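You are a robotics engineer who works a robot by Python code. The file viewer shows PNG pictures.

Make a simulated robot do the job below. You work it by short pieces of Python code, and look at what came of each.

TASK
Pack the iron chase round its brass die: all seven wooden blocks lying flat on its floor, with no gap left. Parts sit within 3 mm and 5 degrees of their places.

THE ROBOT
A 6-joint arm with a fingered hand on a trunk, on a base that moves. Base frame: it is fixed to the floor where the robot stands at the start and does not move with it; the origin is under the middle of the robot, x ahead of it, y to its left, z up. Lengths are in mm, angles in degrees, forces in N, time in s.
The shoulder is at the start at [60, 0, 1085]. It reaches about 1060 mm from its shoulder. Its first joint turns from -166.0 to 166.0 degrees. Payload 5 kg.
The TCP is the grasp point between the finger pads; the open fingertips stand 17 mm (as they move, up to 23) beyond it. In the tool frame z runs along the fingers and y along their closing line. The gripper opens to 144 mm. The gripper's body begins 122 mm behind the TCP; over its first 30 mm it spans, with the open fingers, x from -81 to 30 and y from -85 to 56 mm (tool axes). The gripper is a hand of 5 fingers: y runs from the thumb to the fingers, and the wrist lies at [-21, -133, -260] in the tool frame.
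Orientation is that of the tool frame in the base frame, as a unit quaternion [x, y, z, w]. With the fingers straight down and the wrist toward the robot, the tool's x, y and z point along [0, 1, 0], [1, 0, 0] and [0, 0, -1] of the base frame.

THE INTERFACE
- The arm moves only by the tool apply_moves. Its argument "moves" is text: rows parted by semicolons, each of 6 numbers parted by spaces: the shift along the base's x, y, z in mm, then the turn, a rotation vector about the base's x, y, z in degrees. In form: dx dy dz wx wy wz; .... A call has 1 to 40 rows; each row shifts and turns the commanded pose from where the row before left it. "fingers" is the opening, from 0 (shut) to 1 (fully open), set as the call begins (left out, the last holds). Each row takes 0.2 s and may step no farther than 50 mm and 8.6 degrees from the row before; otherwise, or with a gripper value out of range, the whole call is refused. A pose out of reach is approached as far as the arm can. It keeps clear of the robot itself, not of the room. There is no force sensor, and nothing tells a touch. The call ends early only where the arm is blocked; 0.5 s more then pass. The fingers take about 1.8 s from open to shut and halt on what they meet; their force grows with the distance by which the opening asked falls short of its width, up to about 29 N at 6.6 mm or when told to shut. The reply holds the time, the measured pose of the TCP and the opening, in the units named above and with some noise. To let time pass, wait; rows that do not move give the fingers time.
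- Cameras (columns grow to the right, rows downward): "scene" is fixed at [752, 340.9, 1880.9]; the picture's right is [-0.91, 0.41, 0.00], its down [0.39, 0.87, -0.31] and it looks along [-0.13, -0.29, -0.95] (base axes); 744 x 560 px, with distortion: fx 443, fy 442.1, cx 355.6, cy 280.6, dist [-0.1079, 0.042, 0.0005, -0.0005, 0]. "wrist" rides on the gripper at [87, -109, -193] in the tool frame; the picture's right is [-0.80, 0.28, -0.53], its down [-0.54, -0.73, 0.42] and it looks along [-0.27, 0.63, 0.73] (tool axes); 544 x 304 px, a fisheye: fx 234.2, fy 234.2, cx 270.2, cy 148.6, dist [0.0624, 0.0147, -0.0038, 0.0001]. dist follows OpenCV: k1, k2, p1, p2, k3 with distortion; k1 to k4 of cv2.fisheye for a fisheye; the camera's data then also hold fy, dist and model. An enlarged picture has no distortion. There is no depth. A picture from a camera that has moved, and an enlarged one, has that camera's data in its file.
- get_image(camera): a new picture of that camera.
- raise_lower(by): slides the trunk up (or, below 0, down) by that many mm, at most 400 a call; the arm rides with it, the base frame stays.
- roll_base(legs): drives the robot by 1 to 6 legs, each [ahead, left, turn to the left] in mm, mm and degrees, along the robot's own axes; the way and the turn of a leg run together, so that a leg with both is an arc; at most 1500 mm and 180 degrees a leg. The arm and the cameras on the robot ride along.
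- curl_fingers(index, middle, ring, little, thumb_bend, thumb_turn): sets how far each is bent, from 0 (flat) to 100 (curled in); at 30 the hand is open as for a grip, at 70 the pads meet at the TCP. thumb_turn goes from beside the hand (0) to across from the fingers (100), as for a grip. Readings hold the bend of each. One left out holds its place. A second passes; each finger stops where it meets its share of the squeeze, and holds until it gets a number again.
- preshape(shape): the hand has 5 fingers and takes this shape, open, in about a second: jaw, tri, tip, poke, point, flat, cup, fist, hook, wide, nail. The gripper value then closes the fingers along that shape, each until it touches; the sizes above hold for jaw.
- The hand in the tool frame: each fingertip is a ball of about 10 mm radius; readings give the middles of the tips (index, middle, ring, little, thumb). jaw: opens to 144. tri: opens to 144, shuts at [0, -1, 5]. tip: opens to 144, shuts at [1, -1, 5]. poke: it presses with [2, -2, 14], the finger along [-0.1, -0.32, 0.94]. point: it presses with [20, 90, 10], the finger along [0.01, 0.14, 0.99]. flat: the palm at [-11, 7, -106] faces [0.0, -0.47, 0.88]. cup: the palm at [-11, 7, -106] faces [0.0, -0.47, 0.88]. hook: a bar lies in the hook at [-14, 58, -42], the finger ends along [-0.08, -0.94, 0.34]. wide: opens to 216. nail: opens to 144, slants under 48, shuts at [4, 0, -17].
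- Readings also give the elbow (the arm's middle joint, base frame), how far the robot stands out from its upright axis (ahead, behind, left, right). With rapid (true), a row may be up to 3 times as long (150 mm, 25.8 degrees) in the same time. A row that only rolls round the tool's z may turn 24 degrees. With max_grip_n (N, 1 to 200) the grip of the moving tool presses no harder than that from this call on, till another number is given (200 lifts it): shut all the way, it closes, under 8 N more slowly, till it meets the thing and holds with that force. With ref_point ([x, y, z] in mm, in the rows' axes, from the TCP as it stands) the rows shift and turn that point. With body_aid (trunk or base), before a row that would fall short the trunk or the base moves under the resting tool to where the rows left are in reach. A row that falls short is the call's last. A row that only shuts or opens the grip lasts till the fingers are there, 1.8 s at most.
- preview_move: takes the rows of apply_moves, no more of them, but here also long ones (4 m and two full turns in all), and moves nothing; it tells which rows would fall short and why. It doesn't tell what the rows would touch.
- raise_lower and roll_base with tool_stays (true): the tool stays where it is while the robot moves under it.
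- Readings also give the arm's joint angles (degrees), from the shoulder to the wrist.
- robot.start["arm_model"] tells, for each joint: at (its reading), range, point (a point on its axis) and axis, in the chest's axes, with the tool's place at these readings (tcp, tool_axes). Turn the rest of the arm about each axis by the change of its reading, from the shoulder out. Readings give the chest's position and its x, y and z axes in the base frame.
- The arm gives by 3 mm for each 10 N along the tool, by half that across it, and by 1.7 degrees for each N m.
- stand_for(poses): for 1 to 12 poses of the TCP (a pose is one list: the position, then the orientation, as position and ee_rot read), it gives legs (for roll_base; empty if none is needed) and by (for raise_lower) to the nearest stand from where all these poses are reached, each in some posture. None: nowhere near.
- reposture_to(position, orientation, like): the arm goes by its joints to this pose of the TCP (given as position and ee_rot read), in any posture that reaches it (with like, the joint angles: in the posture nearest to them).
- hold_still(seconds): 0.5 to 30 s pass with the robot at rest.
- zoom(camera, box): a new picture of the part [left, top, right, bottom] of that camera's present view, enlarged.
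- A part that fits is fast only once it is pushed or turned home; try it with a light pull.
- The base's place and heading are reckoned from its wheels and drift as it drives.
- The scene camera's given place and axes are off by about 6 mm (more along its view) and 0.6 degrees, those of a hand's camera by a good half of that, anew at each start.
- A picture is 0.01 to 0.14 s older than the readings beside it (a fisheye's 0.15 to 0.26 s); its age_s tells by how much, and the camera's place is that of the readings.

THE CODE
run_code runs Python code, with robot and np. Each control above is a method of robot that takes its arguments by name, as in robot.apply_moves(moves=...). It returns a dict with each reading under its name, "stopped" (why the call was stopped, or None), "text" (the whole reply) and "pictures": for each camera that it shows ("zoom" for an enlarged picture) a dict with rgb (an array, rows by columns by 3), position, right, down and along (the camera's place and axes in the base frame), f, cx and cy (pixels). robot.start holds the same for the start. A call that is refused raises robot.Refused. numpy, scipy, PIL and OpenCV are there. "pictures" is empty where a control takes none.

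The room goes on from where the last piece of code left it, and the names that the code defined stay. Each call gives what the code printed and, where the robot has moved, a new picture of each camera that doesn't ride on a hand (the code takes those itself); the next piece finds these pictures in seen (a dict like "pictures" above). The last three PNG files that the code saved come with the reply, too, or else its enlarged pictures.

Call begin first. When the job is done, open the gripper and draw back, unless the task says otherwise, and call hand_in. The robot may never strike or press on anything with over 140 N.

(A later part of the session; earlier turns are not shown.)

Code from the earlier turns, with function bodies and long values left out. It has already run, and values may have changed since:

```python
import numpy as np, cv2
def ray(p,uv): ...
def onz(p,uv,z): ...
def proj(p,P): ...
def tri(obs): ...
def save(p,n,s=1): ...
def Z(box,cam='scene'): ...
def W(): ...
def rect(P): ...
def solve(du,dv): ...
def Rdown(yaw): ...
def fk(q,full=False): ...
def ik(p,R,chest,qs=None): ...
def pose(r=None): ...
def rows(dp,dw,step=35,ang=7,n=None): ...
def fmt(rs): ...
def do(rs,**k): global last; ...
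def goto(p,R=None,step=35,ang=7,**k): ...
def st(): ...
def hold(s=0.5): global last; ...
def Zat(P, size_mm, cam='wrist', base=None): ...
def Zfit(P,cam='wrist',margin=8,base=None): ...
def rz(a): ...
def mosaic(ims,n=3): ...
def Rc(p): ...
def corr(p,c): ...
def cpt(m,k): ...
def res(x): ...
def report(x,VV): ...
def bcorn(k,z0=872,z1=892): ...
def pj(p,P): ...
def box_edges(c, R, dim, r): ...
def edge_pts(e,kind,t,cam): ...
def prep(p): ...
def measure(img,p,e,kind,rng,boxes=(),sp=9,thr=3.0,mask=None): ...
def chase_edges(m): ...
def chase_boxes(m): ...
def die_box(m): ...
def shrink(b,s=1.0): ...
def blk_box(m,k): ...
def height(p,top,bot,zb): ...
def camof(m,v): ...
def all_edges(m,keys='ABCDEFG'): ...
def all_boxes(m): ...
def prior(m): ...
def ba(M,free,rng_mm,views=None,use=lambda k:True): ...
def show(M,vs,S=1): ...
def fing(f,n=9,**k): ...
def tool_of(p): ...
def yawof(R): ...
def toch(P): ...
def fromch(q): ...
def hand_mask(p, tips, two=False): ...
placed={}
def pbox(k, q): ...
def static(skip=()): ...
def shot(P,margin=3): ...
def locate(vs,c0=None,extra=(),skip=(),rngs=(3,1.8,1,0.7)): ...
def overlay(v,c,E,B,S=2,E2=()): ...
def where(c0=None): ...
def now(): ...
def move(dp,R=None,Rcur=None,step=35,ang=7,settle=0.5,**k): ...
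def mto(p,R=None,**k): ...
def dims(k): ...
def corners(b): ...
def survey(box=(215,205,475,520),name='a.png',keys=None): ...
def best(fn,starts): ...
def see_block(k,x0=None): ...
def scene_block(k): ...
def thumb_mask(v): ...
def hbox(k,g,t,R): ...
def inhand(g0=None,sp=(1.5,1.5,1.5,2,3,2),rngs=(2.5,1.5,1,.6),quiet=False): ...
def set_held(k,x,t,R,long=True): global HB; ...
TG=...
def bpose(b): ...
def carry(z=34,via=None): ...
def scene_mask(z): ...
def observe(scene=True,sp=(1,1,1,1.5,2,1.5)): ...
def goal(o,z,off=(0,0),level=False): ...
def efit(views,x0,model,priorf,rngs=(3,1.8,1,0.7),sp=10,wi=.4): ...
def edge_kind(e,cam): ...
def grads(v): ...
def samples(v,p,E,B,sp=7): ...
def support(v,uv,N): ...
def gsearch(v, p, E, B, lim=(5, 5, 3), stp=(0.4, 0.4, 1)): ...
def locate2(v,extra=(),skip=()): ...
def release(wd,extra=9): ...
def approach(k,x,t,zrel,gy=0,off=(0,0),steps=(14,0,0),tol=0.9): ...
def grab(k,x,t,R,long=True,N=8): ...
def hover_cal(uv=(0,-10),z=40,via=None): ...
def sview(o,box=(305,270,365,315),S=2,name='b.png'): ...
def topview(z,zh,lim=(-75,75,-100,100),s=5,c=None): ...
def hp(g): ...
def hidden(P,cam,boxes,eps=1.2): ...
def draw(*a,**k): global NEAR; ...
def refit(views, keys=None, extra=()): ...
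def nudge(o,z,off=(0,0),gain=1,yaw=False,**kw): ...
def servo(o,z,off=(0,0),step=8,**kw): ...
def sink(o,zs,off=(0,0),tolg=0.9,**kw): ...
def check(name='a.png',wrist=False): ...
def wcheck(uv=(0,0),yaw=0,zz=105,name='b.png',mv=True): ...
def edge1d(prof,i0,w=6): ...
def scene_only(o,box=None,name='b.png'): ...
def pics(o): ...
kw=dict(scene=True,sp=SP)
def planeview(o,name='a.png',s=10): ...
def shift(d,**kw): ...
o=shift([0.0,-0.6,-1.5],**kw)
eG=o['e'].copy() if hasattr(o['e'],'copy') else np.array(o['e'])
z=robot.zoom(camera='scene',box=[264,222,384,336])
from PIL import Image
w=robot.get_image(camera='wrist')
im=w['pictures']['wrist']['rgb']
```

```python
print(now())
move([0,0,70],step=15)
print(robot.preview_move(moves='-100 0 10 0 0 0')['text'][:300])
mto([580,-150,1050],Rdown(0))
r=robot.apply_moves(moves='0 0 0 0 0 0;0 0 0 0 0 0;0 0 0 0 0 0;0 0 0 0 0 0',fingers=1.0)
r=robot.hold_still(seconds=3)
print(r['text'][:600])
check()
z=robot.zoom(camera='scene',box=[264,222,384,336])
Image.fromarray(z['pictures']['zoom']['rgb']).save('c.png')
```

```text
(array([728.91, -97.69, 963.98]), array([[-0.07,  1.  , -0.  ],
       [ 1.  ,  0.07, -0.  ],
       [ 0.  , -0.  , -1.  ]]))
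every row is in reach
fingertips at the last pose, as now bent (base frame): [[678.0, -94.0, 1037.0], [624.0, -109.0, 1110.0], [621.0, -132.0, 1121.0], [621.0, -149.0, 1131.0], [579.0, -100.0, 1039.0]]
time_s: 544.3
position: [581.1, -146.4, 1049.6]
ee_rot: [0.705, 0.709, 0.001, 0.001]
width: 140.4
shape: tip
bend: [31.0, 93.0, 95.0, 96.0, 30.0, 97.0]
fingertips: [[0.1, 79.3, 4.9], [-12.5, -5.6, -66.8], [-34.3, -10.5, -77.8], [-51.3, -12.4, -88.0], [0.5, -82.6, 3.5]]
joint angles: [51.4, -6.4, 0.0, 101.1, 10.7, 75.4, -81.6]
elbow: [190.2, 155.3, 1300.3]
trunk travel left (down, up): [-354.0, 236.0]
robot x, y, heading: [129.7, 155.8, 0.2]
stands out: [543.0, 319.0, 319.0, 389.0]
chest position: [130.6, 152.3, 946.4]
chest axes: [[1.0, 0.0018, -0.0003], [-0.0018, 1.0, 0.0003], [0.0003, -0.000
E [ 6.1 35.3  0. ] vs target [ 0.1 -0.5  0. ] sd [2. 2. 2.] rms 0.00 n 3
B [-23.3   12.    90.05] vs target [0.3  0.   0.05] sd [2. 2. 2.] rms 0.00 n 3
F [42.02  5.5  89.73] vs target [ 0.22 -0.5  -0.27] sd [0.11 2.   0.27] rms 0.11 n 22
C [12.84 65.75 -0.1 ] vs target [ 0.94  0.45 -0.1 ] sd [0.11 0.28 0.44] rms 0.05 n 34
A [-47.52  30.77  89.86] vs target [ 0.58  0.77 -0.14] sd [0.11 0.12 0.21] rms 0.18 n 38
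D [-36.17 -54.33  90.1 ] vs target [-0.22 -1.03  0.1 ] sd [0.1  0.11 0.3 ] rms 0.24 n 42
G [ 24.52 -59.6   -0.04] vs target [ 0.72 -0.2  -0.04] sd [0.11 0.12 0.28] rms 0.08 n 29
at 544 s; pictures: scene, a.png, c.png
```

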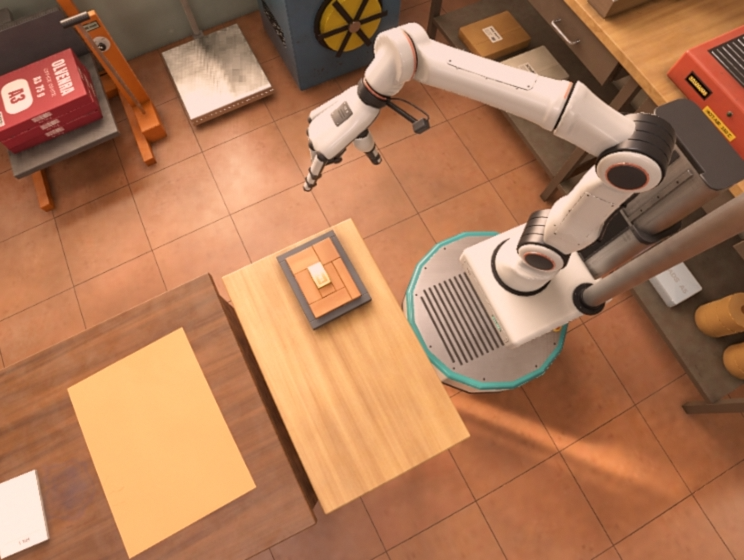

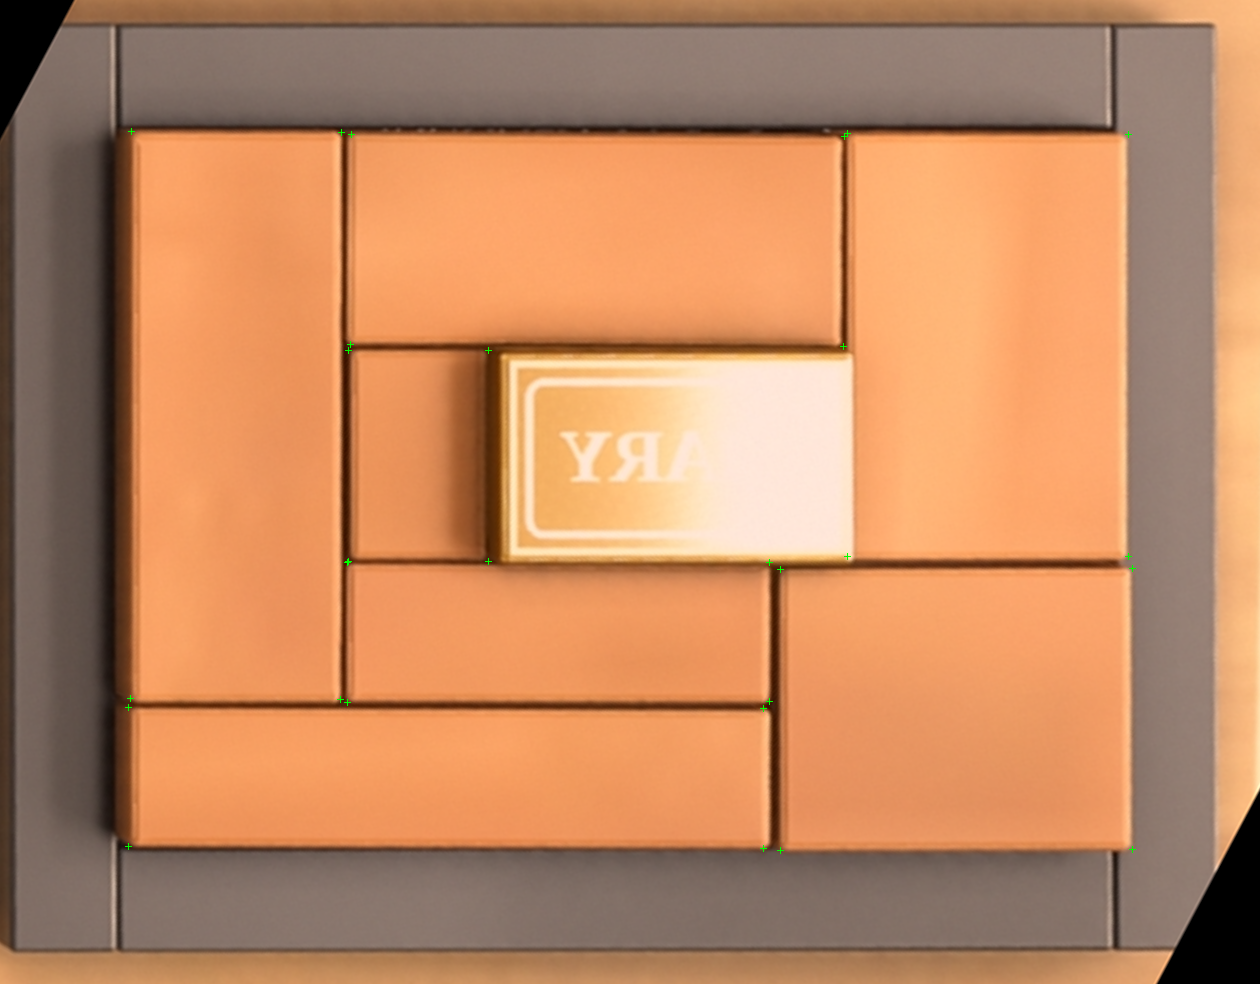

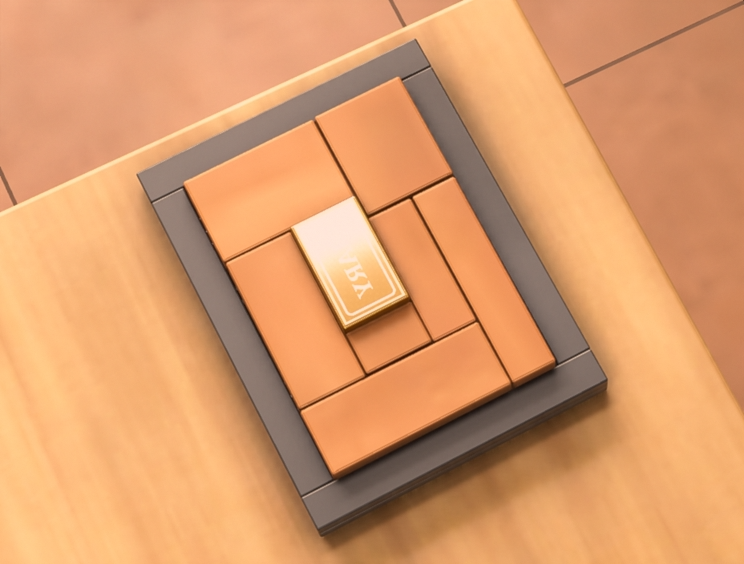

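Request:
hand_in()

```text
Handed in.
```

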